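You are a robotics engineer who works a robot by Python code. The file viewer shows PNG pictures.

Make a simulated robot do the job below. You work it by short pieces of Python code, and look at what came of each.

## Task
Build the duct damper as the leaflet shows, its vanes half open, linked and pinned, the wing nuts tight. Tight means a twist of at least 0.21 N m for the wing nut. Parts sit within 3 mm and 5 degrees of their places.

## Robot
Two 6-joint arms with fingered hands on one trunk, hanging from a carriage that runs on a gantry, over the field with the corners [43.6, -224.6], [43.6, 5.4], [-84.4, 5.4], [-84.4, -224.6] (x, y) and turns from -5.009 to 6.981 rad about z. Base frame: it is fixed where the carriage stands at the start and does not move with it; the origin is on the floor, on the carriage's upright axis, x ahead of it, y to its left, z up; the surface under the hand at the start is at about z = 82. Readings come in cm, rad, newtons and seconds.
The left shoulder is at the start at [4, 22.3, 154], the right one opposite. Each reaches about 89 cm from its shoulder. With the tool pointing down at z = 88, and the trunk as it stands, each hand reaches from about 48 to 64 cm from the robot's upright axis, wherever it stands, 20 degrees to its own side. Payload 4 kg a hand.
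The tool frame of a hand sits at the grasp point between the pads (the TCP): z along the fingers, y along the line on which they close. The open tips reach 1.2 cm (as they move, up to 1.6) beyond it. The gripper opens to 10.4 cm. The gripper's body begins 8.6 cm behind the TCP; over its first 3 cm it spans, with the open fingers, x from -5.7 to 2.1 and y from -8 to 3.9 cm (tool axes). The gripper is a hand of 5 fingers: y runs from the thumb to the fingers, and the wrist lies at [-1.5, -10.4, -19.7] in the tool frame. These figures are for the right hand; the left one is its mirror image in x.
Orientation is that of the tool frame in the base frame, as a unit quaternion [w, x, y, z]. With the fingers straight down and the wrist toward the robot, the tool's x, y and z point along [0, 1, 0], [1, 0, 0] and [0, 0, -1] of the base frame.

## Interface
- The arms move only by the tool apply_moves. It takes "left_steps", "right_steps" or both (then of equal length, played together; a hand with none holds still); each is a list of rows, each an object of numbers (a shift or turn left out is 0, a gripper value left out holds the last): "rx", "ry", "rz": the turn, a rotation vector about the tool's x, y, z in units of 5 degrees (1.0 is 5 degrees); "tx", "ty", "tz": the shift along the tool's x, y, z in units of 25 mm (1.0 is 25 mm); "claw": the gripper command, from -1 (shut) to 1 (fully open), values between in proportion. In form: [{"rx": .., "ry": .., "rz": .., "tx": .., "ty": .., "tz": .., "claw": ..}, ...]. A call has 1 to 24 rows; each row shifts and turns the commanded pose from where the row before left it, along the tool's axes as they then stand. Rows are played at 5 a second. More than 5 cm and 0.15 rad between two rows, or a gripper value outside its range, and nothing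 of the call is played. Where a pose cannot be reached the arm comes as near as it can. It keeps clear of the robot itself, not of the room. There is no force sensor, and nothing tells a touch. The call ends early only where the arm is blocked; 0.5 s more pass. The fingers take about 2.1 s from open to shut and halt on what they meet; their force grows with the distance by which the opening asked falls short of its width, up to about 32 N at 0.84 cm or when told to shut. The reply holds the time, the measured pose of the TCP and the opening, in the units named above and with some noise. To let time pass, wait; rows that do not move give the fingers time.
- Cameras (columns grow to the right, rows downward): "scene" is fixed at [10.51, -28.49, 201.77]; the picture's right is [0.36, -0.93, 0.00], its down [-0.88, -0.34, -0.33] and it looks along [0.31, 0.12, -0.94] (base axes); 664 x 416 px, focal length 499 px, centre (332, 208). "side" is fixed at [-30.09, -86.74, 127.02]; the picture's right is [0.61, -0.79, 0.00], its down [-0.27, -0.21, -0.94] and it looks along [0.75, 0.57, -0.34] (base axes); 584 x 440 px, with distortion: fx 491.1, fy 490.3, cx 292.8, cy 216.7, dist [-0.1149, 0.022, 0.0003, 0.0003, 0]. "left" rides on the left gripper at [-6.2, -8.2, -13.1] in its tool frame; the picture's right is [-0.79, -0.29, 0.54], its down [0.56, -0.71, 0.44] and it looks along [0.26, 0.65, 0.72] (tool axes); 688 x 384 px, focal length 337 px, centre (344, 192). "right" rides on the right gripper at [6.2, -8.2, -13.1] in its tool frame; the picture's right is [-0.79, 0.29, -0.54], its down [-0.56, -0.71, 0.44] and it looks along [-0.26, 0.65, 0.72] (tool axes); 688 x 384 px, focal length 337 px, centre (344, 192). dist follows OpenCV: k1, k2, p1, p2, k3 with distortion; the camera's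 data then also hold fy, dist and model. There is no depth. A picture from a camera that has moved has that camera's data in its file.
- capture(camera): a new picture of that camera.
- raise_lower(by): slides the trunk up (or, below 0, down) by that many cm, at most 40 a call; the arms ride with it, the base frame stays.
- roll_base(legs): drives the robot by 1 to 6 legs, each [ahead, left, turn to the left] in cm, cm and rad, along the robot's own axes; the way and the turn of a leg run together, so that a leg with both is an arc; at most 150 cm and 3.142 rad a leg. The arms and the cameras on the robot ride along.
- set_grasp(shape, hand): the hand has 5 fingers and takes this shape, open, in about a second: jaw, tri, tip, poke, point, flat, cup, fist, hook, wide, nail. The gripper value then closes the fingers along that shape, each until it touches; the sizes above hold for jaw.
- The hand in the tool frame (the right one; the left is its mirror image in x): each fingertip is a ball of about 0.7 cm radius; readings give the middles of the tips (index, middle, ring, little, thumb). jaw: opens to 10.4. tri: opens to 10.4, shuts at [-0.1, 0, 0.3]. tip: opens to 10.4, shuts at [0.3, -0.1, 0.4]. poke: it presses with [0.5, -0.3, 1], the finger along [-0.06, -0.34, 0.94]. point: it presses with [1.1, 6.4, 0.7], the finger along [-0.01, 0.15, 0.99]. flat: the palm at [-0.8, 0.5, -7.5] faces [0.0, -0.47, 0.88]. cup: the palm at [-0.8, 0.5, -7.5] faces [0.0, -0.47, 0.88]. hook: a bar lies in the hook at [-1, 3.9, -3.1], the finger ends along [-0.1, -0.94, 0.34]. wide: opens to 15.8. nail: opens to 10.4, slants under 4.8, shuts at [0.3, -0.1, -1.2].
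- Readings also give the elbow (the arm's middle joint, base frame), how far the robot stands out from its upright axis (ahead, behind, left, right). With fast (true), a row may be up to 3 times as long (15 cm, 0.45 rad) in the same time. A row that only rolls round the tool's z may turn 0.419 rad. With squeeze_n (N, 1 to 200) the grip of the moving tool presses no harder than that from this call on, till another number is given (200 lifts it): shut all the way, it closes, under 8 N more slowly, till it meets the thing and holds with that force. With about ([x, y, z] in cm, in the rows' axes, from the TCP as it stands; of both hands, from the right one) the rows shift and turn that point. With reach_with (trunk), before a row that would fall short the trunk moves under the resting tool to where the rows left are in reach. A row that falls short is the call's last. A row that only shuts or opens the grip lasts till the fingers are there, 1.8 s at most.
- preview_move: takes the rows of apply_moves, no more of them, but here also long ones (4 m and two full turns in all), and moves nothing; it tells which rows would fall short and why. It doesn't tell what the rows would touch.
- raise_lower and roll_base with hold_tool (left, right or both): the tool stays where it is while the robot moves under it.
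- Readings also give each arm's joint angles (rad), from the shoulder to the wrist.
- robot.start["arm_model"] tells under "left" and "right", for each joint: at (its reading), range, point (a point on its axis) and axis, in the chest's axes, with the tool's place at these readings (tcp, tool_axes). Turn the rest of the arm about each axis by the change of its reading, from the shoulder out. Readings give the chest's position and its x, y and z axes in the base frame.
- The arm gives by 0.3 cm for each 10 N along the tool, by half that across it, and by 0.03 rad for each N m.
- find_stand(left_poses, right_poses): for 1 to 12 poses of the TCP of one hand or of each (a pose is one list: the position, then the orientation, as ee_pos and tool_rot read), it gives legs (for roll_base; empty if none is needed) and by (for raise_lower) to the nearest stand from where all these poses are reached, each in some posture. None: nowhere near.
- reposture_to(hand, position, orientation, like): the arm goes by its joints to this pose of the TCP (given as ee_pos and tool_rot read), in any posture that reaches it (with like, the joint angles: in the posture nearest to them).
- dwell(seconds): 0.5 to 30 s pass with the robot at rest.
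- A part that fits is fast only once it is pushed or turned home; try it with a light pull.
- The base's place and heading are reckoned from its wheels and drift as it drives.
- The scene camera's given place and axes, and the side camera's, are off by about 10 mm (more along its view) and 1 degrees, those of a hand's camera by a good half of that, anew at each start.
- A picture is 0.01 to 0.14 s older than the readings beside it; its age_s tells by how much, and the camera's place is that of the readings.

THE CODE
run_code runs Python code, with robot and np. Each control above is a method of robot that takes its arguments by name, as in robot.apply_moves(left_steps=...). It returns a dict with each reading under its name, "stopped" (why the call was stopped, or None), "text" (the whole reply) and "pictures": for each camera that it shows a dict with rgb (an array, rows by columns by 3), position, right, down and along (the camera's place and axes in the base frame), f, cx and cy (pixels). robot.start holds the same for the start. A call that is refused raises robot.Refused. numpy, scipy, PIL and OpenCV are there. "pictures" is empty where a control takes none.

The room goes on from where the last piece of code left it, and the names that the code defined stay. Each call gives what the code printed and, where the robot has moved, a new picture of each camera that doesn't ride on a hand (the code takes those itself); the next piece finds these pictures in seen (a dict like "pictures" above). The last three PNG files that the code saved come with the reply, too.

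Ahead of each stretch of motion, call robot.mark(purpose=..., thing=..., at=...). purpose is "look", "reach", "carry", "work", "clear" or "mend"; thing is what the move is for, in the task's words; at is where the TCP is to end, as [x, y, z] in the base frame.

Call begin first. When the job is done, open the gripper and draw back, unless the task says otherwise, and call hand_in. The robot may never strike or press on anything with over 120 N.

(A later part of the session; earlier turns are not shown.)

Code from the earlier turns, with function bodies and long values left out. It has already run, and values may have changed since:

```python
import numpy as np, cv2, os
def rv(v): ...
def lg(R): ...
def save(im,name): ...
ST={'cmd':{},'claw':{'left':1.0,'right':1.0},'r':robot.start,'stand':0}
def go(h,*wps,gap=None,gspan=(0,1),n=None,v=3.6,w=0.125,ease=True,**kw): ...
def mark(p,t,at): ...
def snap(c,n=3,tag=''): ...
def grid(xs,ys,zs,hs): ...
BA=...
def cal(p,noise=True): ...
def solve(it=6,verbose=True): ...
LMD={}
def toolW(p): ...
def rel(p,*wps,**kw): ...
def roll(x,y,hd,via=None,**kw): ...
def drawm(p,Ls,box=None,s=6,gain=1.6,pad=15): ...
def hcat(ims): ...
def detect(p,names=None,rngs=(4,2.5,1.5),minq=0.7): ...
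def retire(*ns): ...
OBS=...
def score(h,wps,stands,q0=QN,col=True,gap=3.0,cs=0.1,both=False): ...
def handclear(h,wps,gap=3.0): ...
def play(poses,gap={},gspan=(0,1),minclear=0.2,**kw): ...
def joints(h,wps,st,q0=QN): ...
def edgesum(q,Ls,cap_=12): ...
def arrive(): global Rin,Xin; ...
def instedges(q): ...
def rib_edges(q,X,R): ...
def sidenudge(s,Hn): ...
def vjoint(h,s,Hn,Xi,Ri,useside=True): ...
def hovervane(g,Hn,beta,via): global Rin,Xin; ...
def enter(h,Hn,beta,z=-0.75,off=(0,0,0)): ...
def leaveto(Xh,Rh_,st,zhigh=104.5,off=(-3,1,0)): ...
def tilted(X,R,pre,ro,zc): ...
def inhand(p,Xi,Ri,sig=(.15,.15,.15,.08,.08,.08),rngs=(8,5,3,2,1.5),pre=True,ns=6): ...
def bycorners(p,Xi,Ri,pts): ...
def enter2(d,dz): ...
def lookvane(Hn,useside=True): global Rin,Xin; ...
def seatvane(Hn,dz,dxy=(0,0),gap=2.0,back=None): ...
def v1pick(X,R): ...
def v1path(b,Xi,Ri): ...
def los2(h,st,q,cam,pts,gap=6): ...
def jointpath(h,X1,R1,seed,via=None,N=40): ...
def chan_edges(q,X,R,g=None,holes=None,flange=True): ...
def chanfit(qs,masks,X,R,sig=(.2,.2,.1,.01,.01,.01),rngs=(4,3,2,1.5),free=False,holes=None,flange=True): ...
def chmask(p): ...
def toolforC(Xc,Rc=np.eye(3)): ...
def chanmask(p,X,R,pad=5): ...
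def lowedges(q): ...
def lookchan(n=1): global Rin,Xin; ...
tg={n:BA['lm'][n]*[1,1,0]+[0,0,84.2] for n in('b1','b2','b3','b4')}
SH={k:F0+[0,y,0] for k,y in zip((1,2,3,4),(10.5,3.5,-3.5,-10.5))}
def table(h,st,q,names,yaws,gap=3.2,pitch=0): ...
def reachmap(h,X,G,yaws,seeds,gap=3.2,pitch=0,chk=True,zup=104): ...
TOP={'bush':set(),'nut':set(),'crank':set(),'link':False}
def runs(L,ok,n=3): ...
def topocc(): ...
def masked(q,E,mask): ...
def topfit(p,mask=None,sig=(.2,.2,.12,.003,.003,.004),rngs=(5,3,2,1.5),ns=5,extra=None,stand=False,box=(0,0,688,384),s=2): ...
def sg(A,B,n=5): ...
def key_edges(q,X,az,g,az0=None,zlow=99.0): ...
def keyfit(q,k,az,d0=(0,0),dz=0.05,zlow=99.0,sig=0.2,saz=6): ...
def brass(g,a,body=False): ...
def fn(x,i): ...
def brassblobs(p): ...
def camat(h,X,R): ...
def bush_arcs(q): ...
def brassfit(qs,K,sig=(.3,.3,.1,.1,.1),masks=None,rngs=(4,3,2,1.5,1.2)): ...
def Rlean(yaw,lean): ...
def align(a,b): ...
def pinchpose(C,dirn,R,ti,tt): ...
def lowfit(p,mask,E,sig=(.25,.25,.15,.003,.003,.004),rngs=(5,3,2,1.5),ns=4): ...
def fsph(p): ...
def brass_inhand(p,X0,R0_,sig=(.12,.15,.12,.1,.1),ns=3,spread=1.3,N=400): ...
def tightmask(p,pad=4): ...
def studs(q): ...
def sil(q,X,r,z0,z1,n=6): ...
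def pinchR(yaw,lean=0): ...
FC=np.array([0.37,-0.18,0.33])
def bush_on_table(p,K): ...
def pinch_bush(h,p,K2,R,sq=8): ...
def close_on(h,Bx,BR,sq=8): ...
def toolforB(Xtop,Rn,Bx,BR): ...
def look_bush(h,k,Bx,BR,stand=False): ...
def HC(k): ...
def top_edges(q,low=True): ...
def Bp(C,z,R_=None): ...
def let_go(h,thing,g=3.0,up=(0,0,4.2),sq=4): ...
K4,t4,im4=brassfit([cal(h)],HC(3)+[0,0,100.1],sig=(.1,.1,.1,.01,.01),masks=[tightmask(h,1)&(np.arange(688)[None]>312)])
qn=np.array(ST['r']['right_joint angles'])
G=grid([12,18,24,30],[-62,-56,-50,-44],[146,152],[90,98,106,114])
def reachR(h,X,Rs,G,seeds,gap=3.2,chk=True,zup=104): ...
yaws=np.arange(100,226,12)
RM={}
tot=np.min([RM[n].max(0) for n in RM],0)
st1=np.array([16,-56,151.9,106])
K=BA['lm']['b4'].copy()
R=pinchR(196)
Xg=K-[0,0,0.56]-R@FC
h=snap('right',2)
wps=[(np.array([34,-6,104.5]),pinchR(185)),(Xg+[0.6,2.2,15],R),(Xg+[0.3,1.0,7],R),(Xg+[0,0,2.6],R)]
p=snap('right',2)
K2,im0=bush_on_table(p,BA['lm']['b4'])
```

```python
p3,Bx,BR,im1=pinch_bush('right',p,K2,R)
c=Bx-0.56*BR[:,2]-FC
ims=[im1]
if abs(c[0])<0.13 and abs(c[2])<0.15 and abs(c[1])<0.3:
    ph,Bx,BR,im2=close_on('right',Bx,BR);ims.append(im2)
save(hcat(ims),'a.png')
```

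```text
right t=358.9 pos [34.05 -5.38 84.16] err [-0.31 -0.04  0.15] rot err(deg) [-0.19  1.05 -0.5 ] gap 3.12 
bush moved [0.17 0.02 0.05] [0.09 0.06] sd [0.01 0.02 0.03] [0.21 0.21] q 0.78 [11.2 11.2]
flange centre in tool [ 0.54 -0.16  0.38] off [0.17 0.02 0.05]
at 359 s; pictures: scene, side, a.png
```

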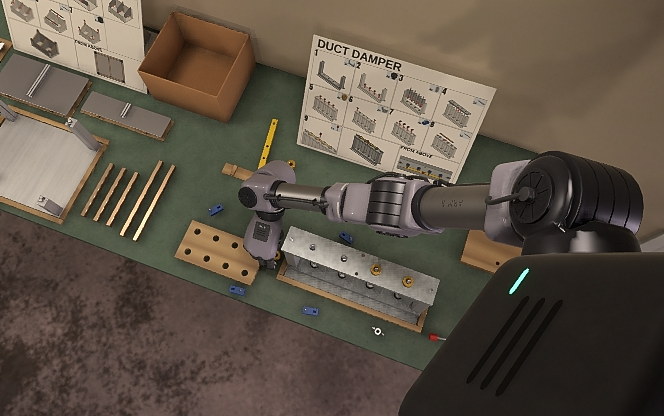

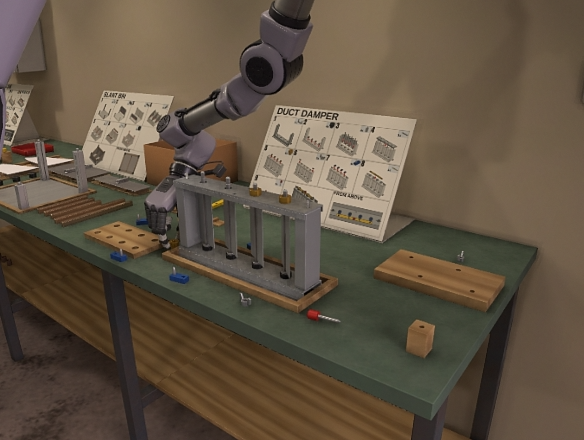

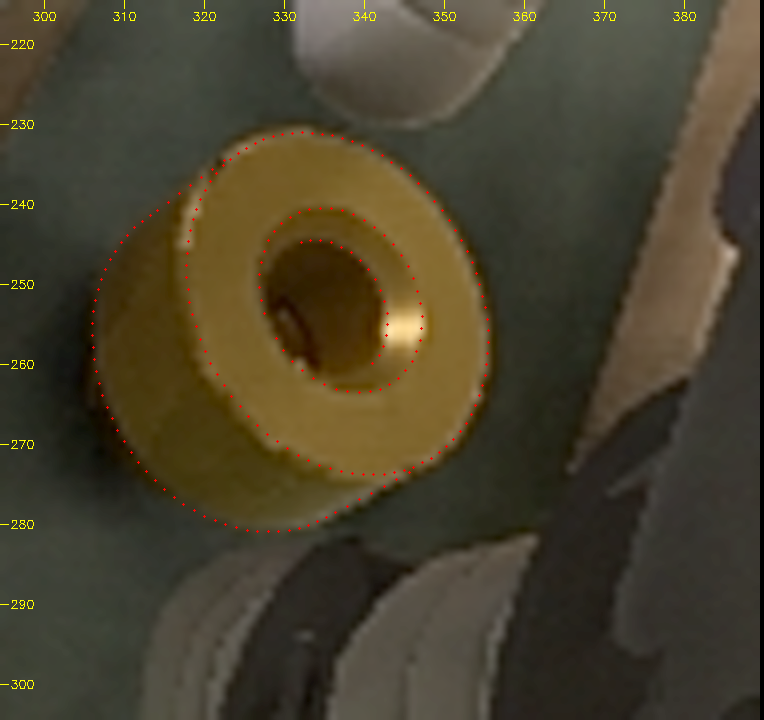

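```python
X,Rc_=ST['cmd']['right'];d=np.array([0.22,0.03,0.06])
play({'right':[(X+Rc_@d,Rc_)]*2},minclear=-1,quiet=True)
ph,Bx,BR,im2=close_on('right',Bx-d,BR);save(im2,'a.png')
```

```text
bush moved [-0.13  0.   -0.05] [ 3.54 -0.99] sd [0.02 0.03 0.04] [0.59 0.78] q 0.78 [10.6 10.6]
gap 1.69 [array([-1.49, -0.56, -0.5 ]), array([ 1.44,  0.46, -0.63])]
at 361 s; pictures: scene, side, a.png
```

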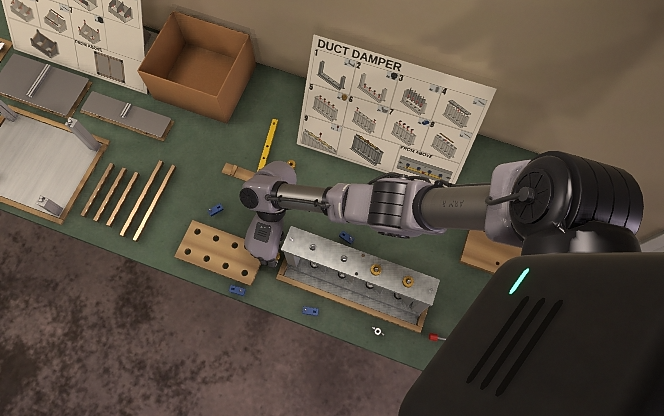

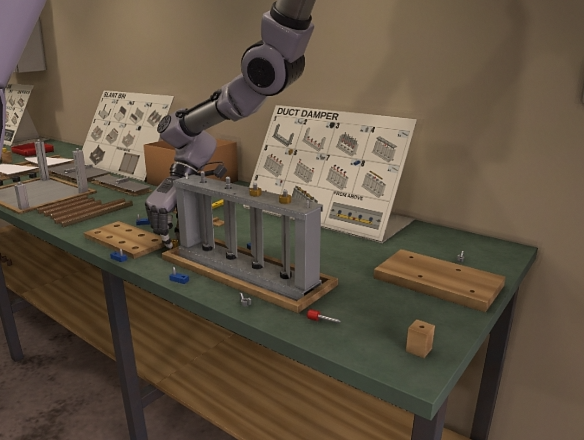

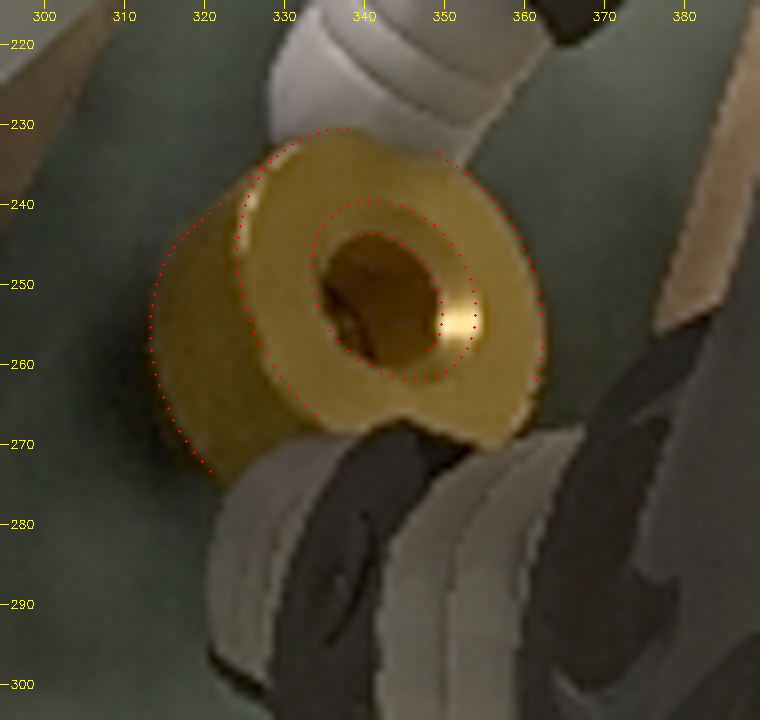

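```python
retire('b4');k=2
R0w=toolW(p3)[1];X0=toolW(p3)[0]
Xt,Rt=toolforB(SH[k]+[0,0,104.3],pinchR(196),Bx,BR)
mark('carry','brass bush',Xt-[0,0,3.9])
wps=[(X0+[0.1,0.5,4],R0w),(X0+[0.5,2.0,15],R0w),(np.array([35,-6.5,105]),Rt),(Xt+[0,5,0.6],Rt),(Xt,Rt)]
rel(p3,*wps,v=3.2)
ph,Bx,BR=look_bush('right',k,Bx,BR)
x,im=keyfit(cal(ph),2,108.6,d0=(0.0,0));save(im,'c.png')
```

```text
right t=364.2 pos [ 35.57 -22.38 103.99] err [-0.18 -0.08  0.06] rot err(deg) [ 0.3   0.82 -0.55] gap 1.78 
bush moved [ 0.08 -0.02  0.04] [-4.35  0.  ] sd [0.02 0.03 0.04] [0.6  0.68] q 0.65 [9.7 9.7]
cam nudge [-0.01  0.08 -0.18] [-0.21 -0.16  0.32] sd [0.04 0.03 0.03] rms 0.28 q 0.85 [10.3 10.3 10.3 10.3 10.3]
gap 1.78 top [  0.19  -0.11 104.08] axis [-0.    0.07  1.  ] bottom [  0.2   -0.25 102.08] tips at [np.float64(-0.51), np.float64(-0.58)]
key 2 [  0.1   -0.03 109.58  -0.01] sd [0.03 0.02 1.82 0.05] rms 0.35 [8.9 8.5 8.4 8.4 8. ]
at 364 s; pictures: scene, side, a.png, b.png, c.png
```

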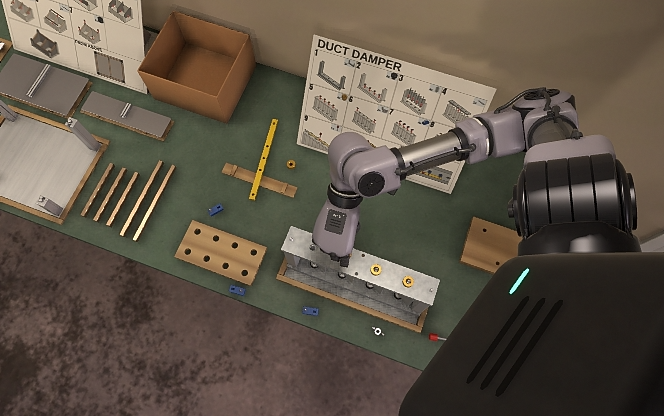

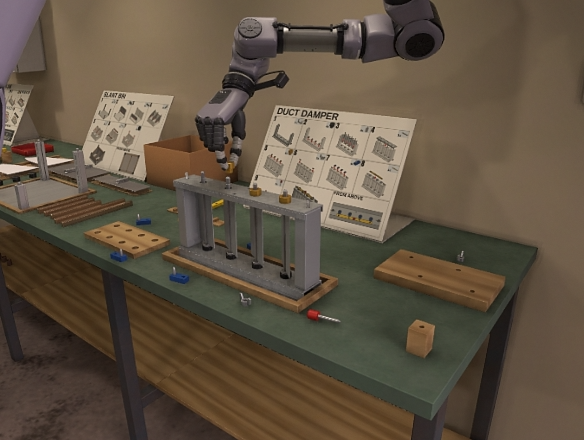

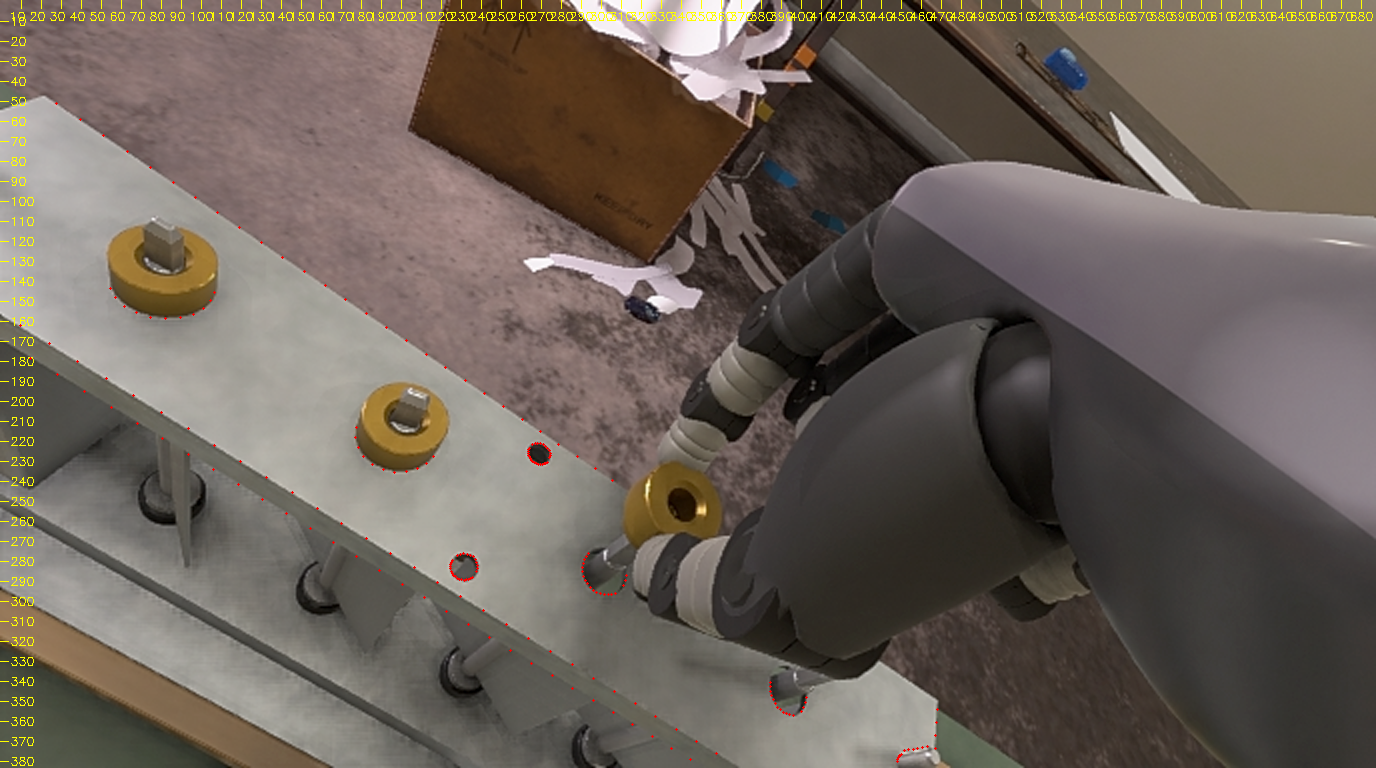

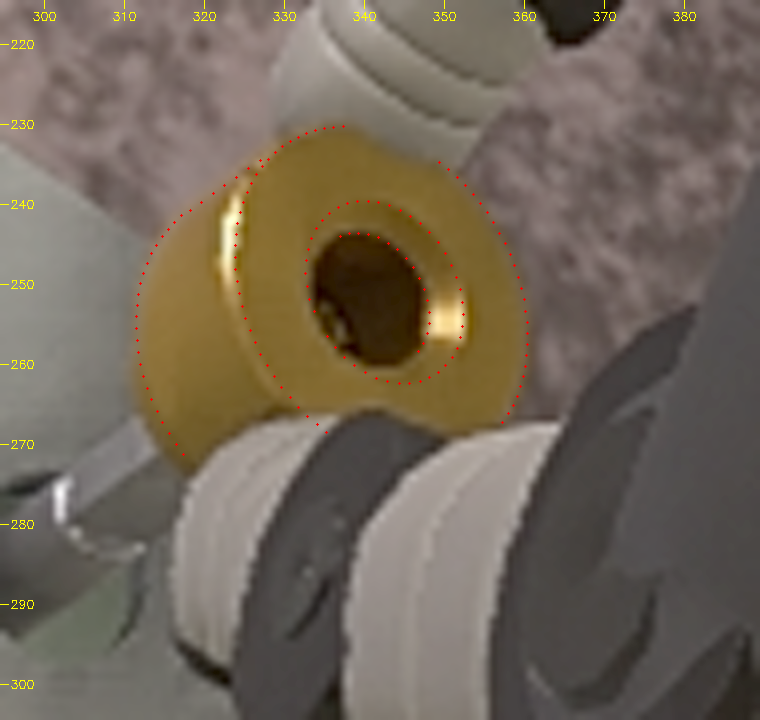

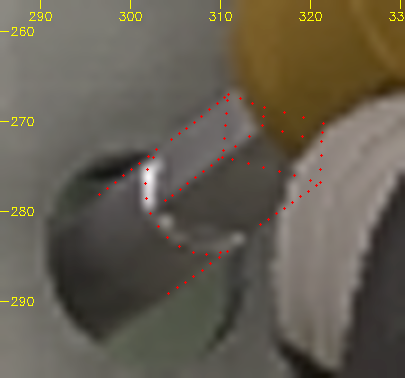

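```python
Xw,Rw=toolW(ph);Ck=SH[k]+[x[0],x[1],0];Ch=HC(k)
rel(ph,Bp(Ck,103.6),Bp(Ck,102.4),Bp((Ck+Ch)/2,101.8),Bp(Ch,101.3),v=0.8,minclear=-2)
ph,Bx,BR=look_bush('right',k,Bx,BR)
```

```text
right clearance 0.94 row 4 sphere 0 S2
right t=365.7 pos [ 35.3  -22.07 101.22] err [-0.35  0.01  0.05] rot err(deg) [ 0.13  0.93 -0.48] gap 1.78 
bush moved [-0.08  0.03  0.04] [ 0.07 -1.6 ] sd [0.02 0.03 0.04] [0.57 0.75] q 0.70 [10. 10.]
cam nudge [-0.    0.07 -0.08] [-0.13 -0.12  0.31] sd [0.03 0.03 0.03] rms 0.32 q 0.74 [10.1 10.1 10.1 10.1 10.1]
gap 1.78 top [ -0.06   0.24 101.31] axis [-0.03 -0.    1.  ] bottom [-0.    0.24 99.31] tips at [np.float64(-0.43), np.float64(-0.56)]
at 366 s; pictures: scene, side, a.png, b.png
```

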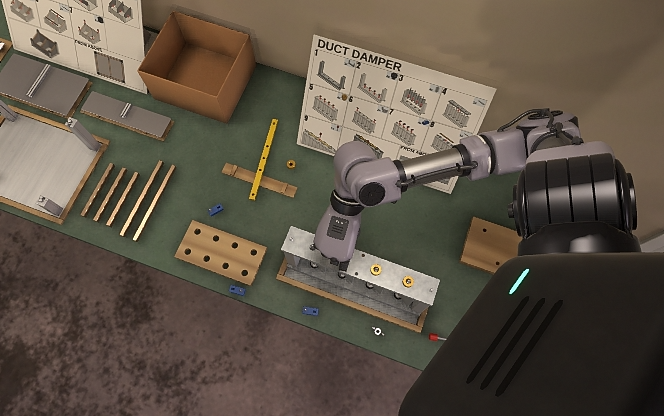

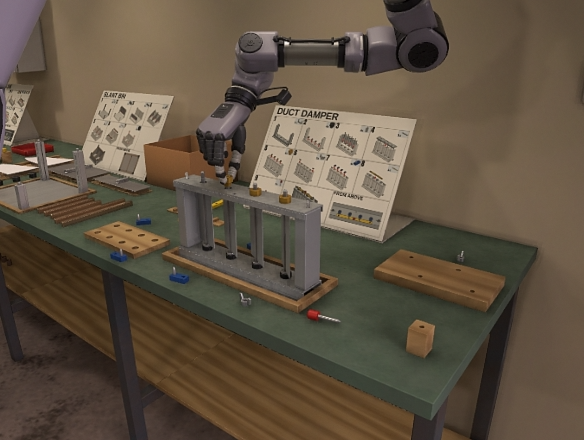

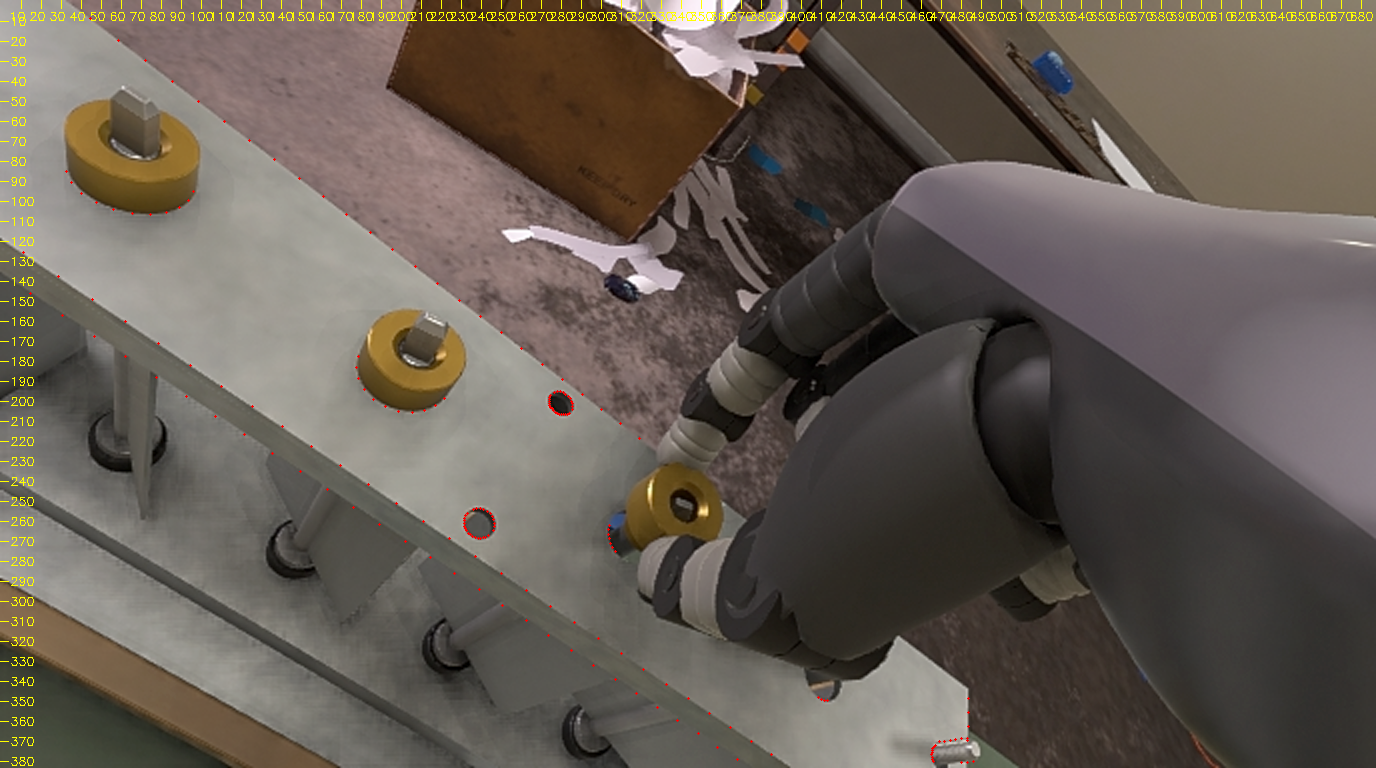

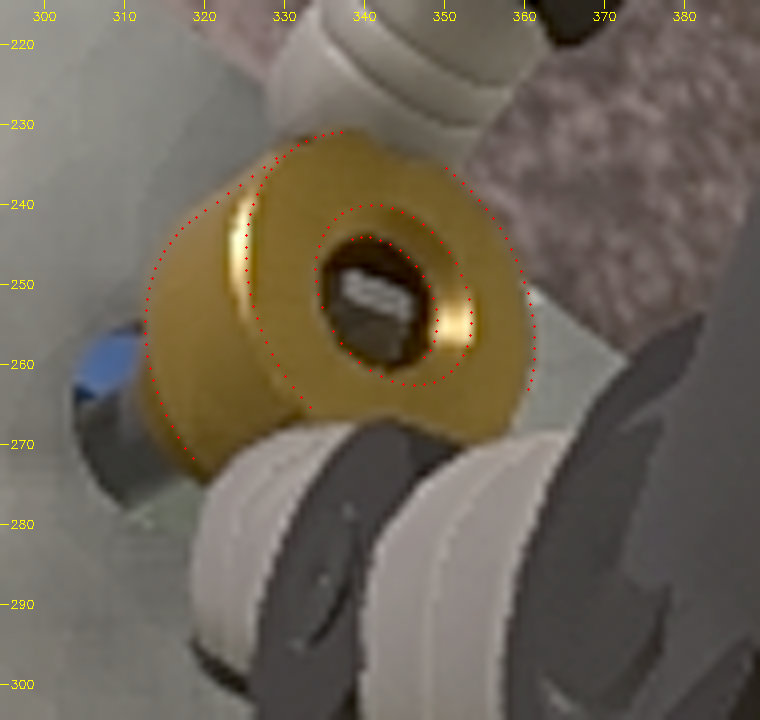

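```python
def seat_bush(h,ph,k,Bx,BR):
    Xw,Rw=toolW(ph);m=Xw+Rw@(Bx-1.0*BR[:,2]);d=(HC(k)-m)*[1,1,0];z=(Xw+Rw@Bx)[2];print('shift',d)
    rel(ph,(Xw+d*1.1+[0,0,101.15-z],Rw),(Xw+d*1.05+[0,0,100.9-z],Rw),(Xw+d+[0,0,100.3-z],Rw),n=6,minclear=-2)
    return look_bush(h,k,Bx,BR)
ph,Bx,BR=seat_bush('right',ph,k,Bx,BR)
```

```text
shift [ 0.13 -0.14 -0.  ]
right clearance 0.80 row 1 sphere 0 S2
right t=367.1 pos [ 35.49 -22.19 100.15] err [-0.29  0.03 -0.02] rot err(deg) [ 0.13  0.93 -0.48] gap 1.8 
bush moved [-0.03  0.07  0.05] [1.51 2.69] sd [0.02 0.03 0.04] [0.59 0.76] q 0.63 [9.6 9.6]
cam nudge [ 0.11  0.08 -0.13] [-0.08 -0.15  0.19] sd [0.03 0.02 0.03] rms 0.32 q 0.76 [10. 10. 10. 10. 10.]
gap 1.8 top [  0.07   0.06 100.22] axis [ 0.02 -0.03  1.  ] bottom [ 0.03  0.11 98.22] tips at [np.float64(-0.44), np.float64(-0.45)]
at 367 s; pictures: scene, side, a.png, b.png
```

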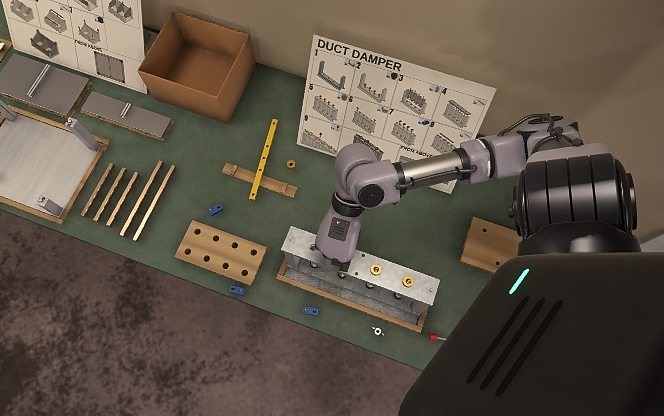

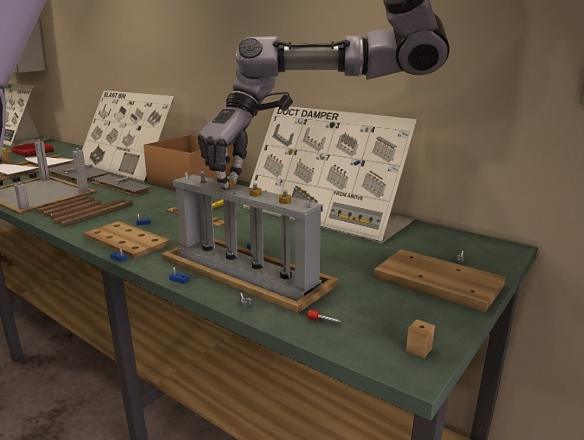

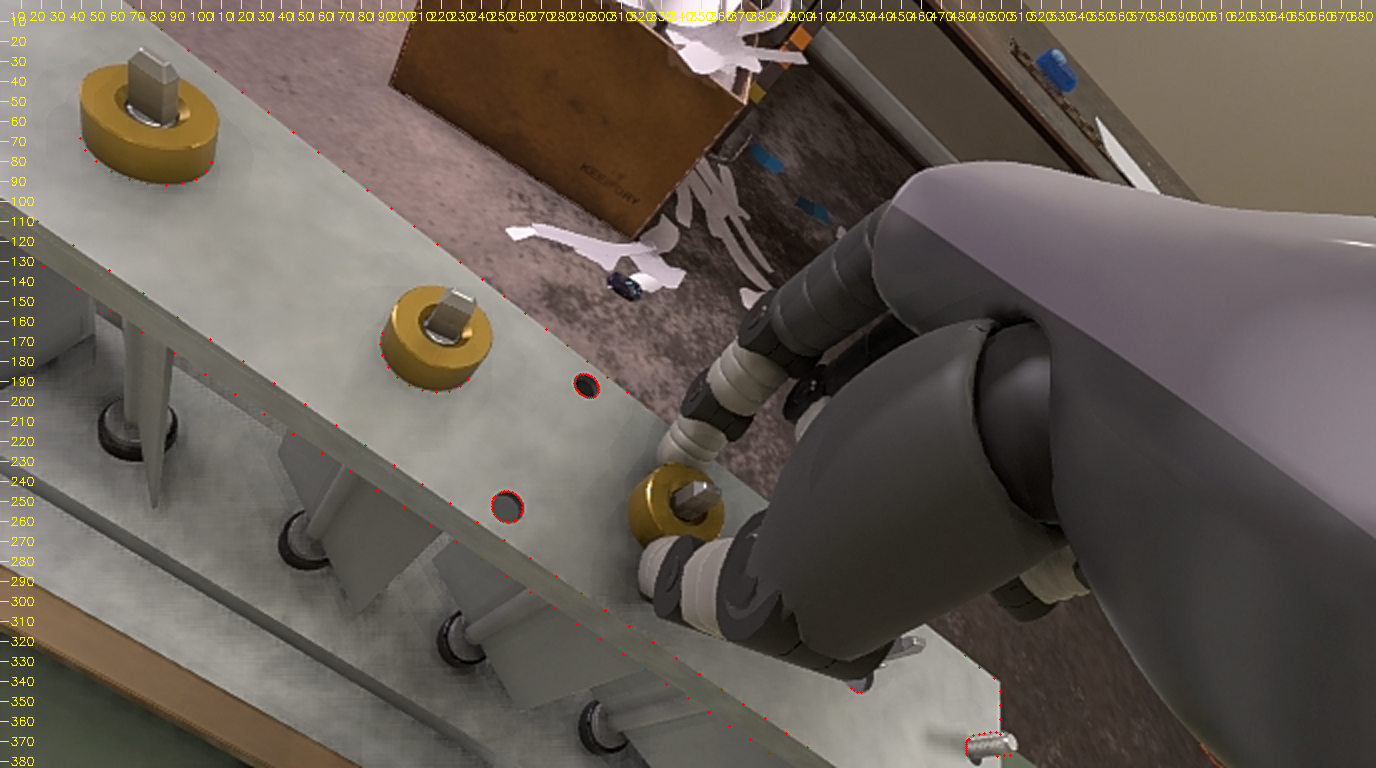

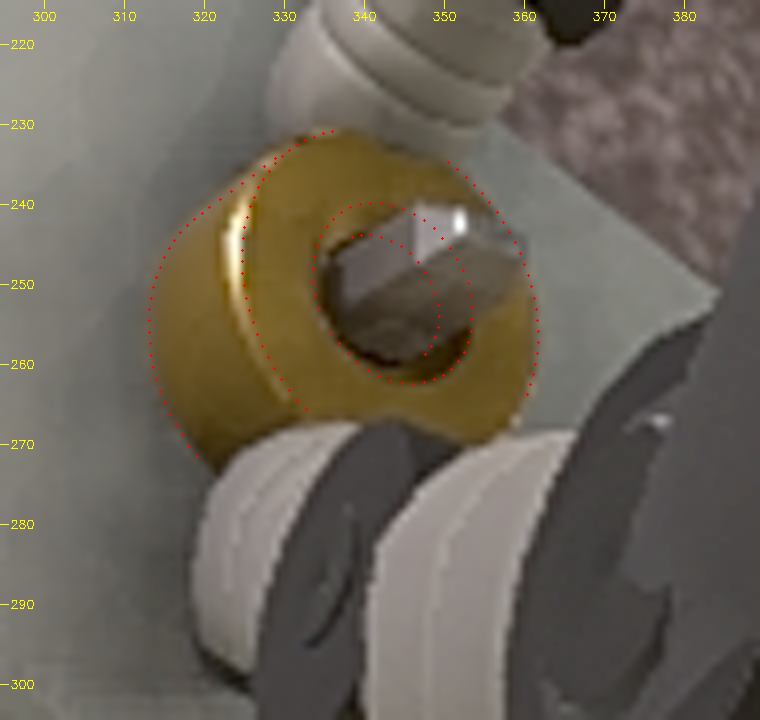

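```python
def open_up(h,thing,g=3.0,sq=4):
    X,R=ST['cmd'][h];mark('clear',thing,X+[0,0,3])
    play({h:[(X+[0,0,0.02],R),(X+[0,0,0.05],R),(X+[0,0,0.1],R)]},{h:g},squeeze_n=sq,minclear=-2,quiet=True)
Xw,Rw=toolW(ph);K=BA['lm']['b1'].copy();R=pinchR(120);Xg=K-[0,0,0.56]-R@FC
wps=[(Xw+[0,0,2],Rw),(Xw+[0.5,0.5,4],Rw),(np.array([47,-11,102]),pinchR(150)),(Xg+[-1,-1,8],R),(Xg+[0,0,2.6],R)]
print(joints('right',[(Xw,Rw)]+wps+[(Xg,R)],st1,np.array(ST['r']['right_joint angles']))[:,-1],handclear('right',wps[1:]+[(Xg,R)],3.2))
open_up('right','brass bush',3.1);TOP['bush'].add(2)
mark('reach','brass bush',Xg)
rel(ph,*wps,minclear=-1)
OBS['B2']=(HC(2)[0]-1.1,HC(2)[0]+1.1,HC(2)[1]-1.1,HC(2)[1]+1.1,98.9,100.1)
p=snap('right',2);print(detect(p,list(LMD)));solve(2,1);save(p['rgb'],'a.png')
K2,im0=bush_on_table(p,BA['lm']['b1']);save(im0,'b.png')
```

```text
[0.4  0.34 0.3  0.38 0.45 0.45 0.48 0.48 0.44 0.4  0.38] (1.47, 29, 8, 'table')
right clearance 0.90 row 0 sphere 8 chan
right t=372.5 pos [58.27 -0.47 86.32] err [-0.08 -0.39 -0.29] rot err(deg) [ 0.41  0.63 -0.23] gap 3.13 
['L4', 'L5', 'b1']
n 354 median px 0.09 view rms [0.05 0.04 0.04] [0.05 0.05 0.06]
outliers []
bush moved [ 0.    0.01 -0.05] [ 0.06 -0.12] sd [0.01 0.02 0.04] [0.22 0.21] q 0.77 [10.8 10.8]
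bush at [57.76 -0.39 84.17] off [-0.01  0.01  0.05]
at 373 s; pictures: scene, side, a.png, b.png
```

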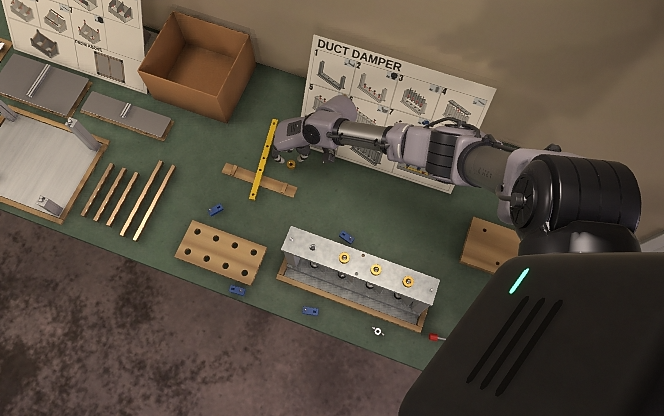

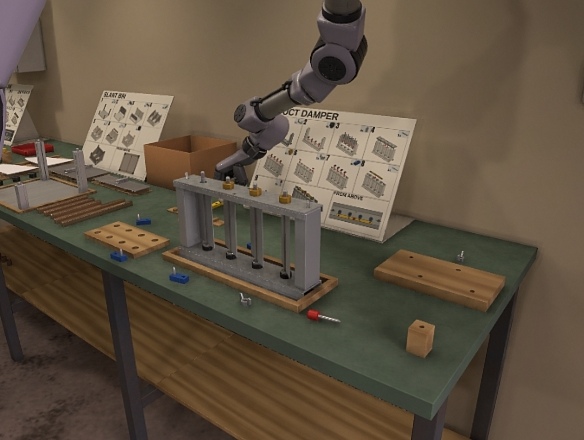

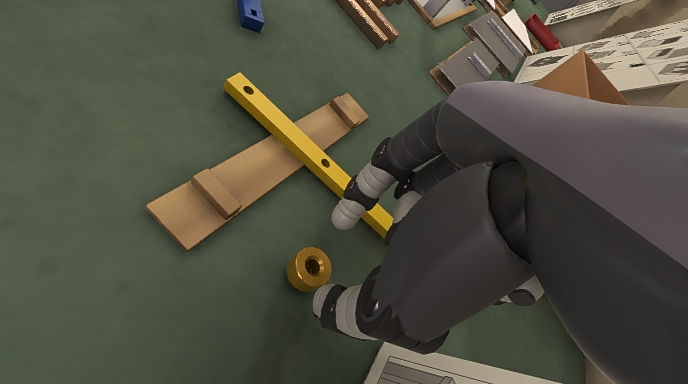

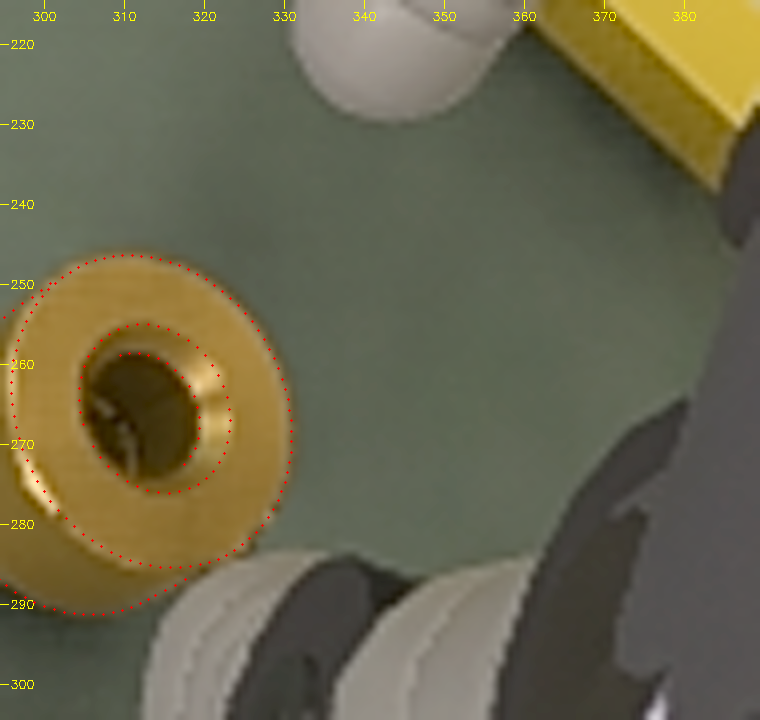

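```python
FC=np.array([0.31,-0.18,0.33])
p3,Bx,BR,im1=pinch_bush('right',p,K2,R)
c=Bx-0.56*BR[:,2]-FC
if abs(c[0])>0.11 or abs(c[2])>0.15:
    X,Rc_=ST['cmd']['right'];d=c*[1.1,0.5,1];play({'right':[(X+Rc_@d,Rc_)]*2},minclear=-1,quiet=True);Bx=Bx-d/1.05
ph,Bx,BR,im2=close_on('right',Bx,BR)
save(hcat([im1,im2]),'a.png')
```

```text
right t=373.8 pos [57.92 -0.03 83.86] err [-0.2  -0.11 -0.2 ] rot err(deg) [ 0.23  0.68 -0.58] gap 3.13 
bush moved [-0.13 -0.08 -0.01] [-0.1   0.08] sd [0.02 0.02 0.03] [0.21 0.21] q 0.75 [10.8 10.8]
flange centre in tool [ 0.18 -0.26  0.32] off [-0.13 -0.08 -0.01]
bush moved [ 0.06  0.1  -0.03] [ 3.7  -1.97] sd [0.02 0.03 0.04] [0.63 0.61] q 0.80 [11.1 11.1]
gap 1.62 [array([-0.7 ,  1.28, -0.63]), array([ 1.01, -1.34, -0.6 ])]
at 376 s; pictures: scene, side, a.png
```

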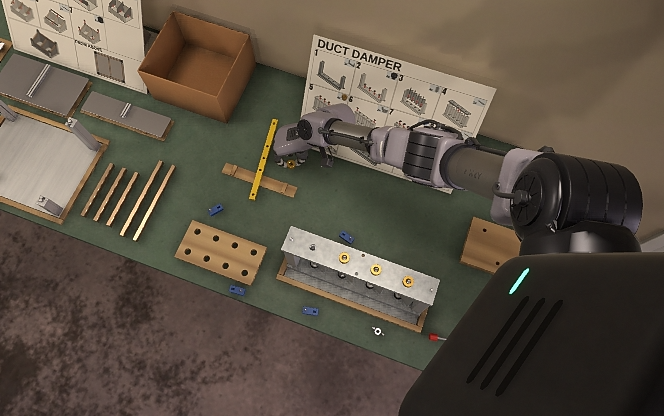

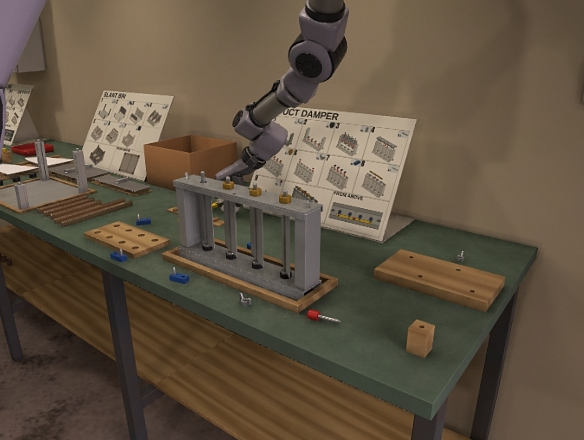

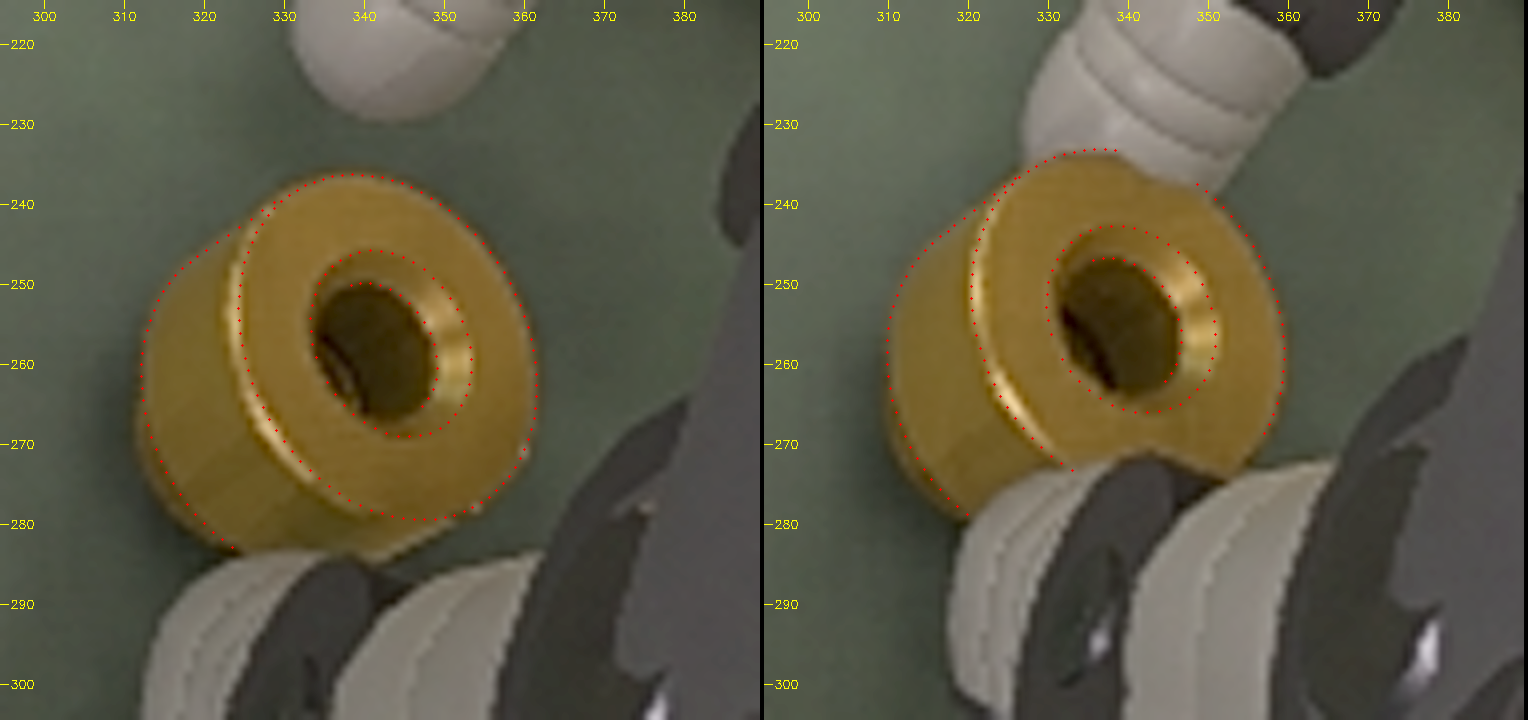

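```python
retire('b1');k=1
X0,R0w=toolW(p3);BR=BR@rv(0.6*lg(BR.T@R.T))
Xt,Rt=toolforB(SH[k]+[0,0,104.4],pinchR(190),Bx,BR)
mark('carry','brass bush',Xt-[0,0,4])
wps=[(X0+[-0.1,-0.1,3],R0w),(X0+[-5,-4,14],pinchR(135)),(Xt+[6,3,0.8],pinchR(178)),(Xt,Rt)]
print(joints('right',[(X0,R0w)]+wps,st1,np.array(ST['r']['right_joint angles']))[:,-1])
rel(p3,*wps,v=3.2)
ph,Bx,BR=look_bush('right',k,Bx,BR)
x,im=keyfit(cal(ph),1,115,d0=(0.05,0));sd_=snap('side',3);qsd=cal(sd_);Xw,Rw=toolW(ph);Kh=Xw+Rw@Bx;Kb=Kh-1.6*Rw@BR[:,2]
save(hcat([im,drawm(qsd,sil(qsd,Kb,.65,Kb[2]-.3,Kb[2]+.3)+sil(qsd,SH[k]+[x[0],x[1],0],.39,99,101.2),(185,150,225,190),14,1.3)]),'c.png')
```

```text
[0.38 0.4  0.46 0.5  0.52 0.57 0.52 0.5  0.47 0.44]
right t=379.3 pos [ 35.18 -15.23 104.35] err [-0.23 -0.13  0.14] rot err(deg) [ 0.24  0.59 -0.38] gap 1.71 
bush moved [-0.01  0.01 -0.01] [1.84 0.46] sd [0.02 0.03 0.05] [0.81 0.72] q 0.71 [10.4 10.4]
cam nudge [ 0.   -0.07 -0.09] [ 0.   -0.16  0.14] sd [0.04 0.05 0.03] rms 0.27 q 0.92 [10.8 10.8 10.8 10.8 10.8]
gap 1.71 top [  0.07  -0.03 104.5 ] axis [ 0.03 -0.    1.  ] bottom [  0.01  -0.02 102.5 ] tips at [np.float64(-0.66), np.float64(-0.62)]
key 1 [ -0.01  -0.01 116.4   -0.  ] sd [0.03 0.02 1.38 0.05] rms 0.35 [8.5 8.4 8.3 8.3 8.2]
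at 379 s; pictures: scene, side, a.png, b.png, c.png
```

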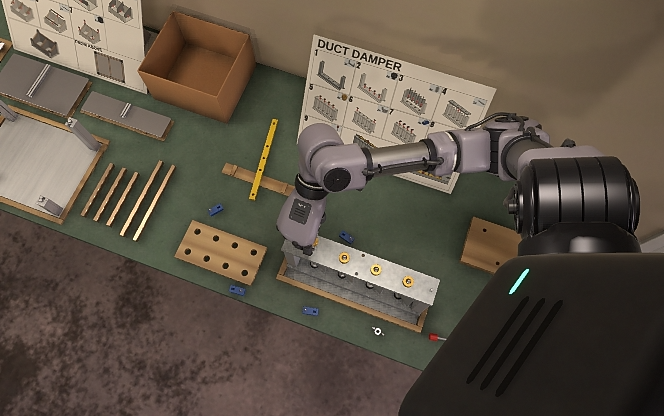

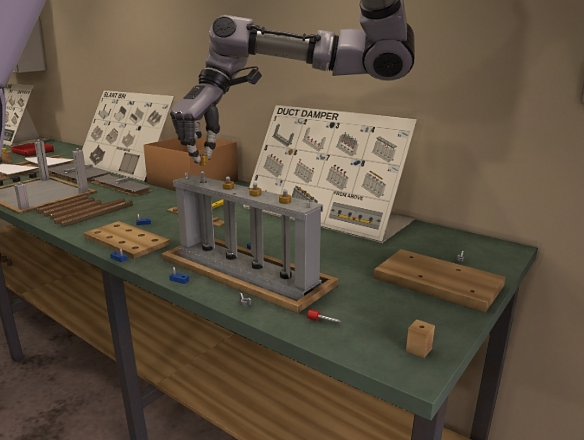

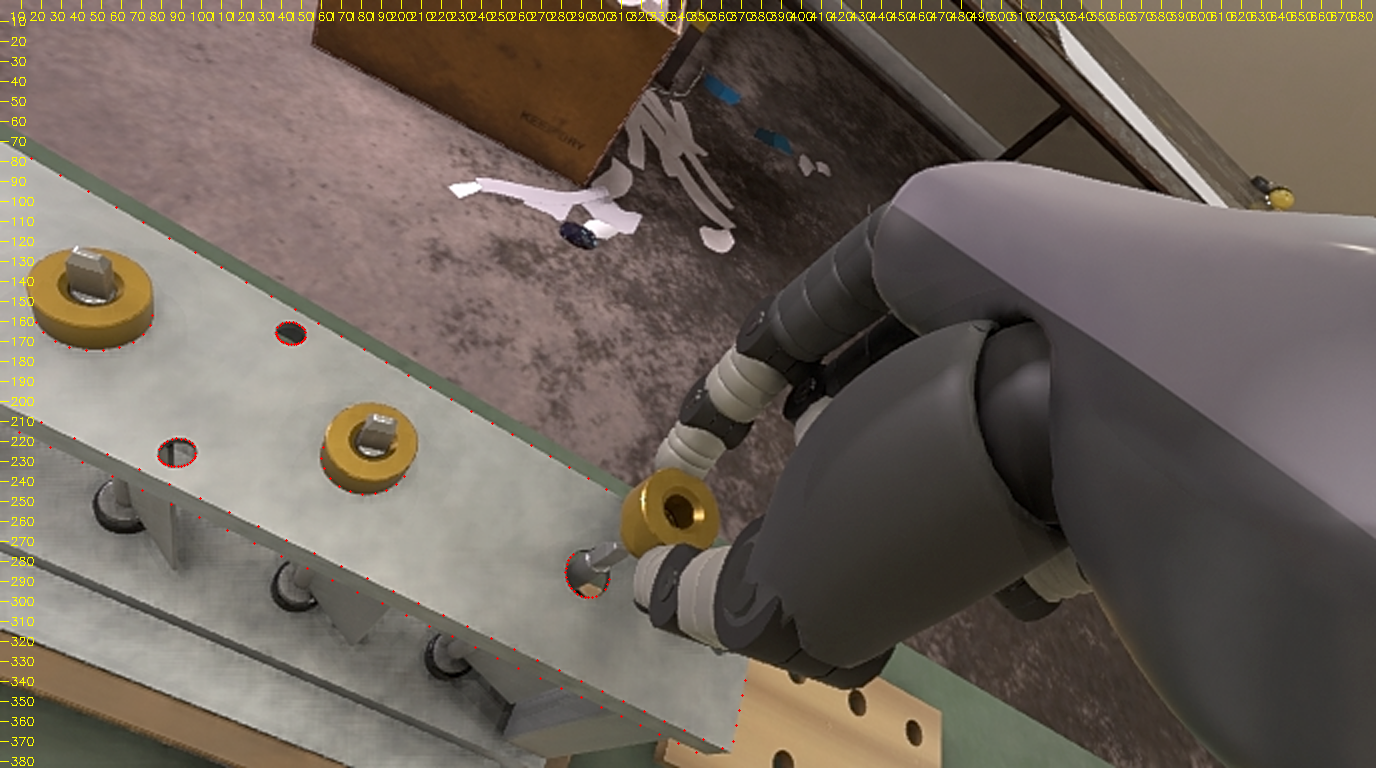

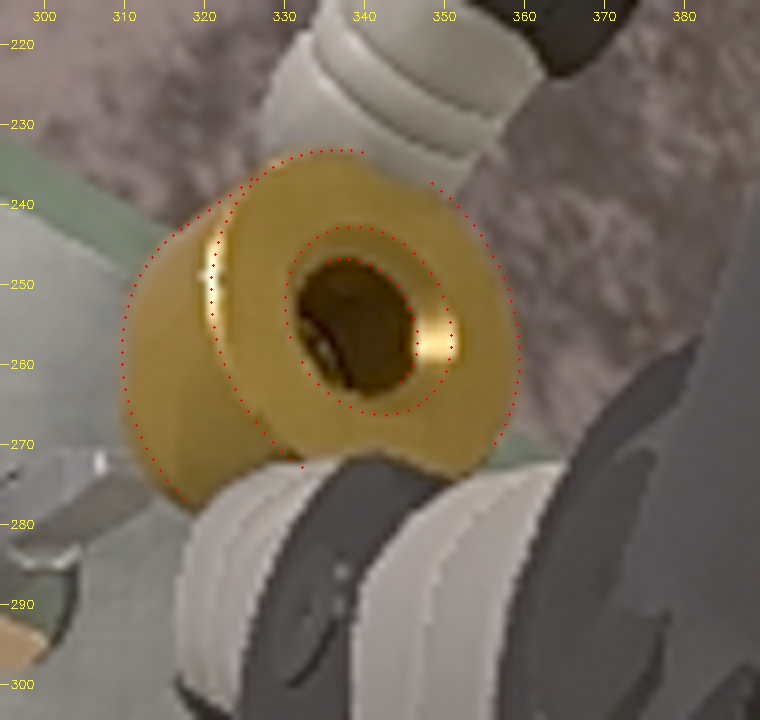

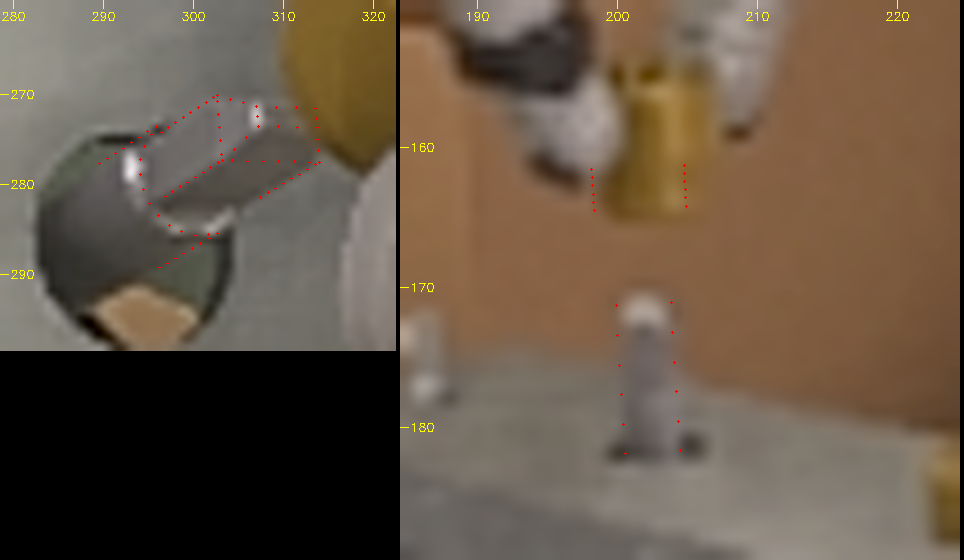

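```python
Xw,Rw=toolW(ph);Ck=SH[k]+[x[0]-0.03,x[1]+0.05,0];Ch=HC(k);BR=BR@rv(0.5*lg(BR.T@align(BR[:,2],Rw.T@[0,0,1])@BR))
rel(ph,Bp(Ck,103.6),Bp(Ck,102.4),Bp((Ck+Ch)/2,101.8),Bp(Ch,101.35),v=0.8,minclear=-2)
ph,Bx,BR=look_bush('right',k,Bx,BR)
Xw,Rw=toolW(ph);Kh=Xw+Rw@Bx;Kb=Kh-1.0*Rw@BR[:,2];sd_=snap('side',3);qsd=cal(sd_)
save(drawm(qsd,sil(qsd,Kb,.65,Kb[2]-.9,Kb[2]-.2)+sil(qsd,Kb,1.1,Kb[2]-.1,Kb[2]+1),(185,155,225,195),14,1.3),'c.png')
```

```text
right t=380.8 pos [ 35.23 -15.11 101.1 ] err [-0.21 -0.14  0.04] rot err(deg) [ 0.01  0.89 -0.54] gap 1.71 
bush moved [-0.03  0.02  0.05] [-4.01 -0.11] sd [0.02 0.03 0.04] [0.67 0.63] q 0.76 [11. 11.]
cam nudge [ 0.04 -0.03 -0.09] [ 0.1  -0.28  0.18] sd [0.03 0.04 0.03] rms 0.31 q 0.84 [10.5 10.5 10.5 10.5 10.5]
gap 1.71 top [  0.07   0.21 101.27] axis [-0.06  0.02  1.  ] bottom [ 0.19  0.17 99.27] tips at [np.float64(-0.5), np.float64(-0.69)]
at 381 s; pictures: scene, side, a.png, b.png, c.png
```

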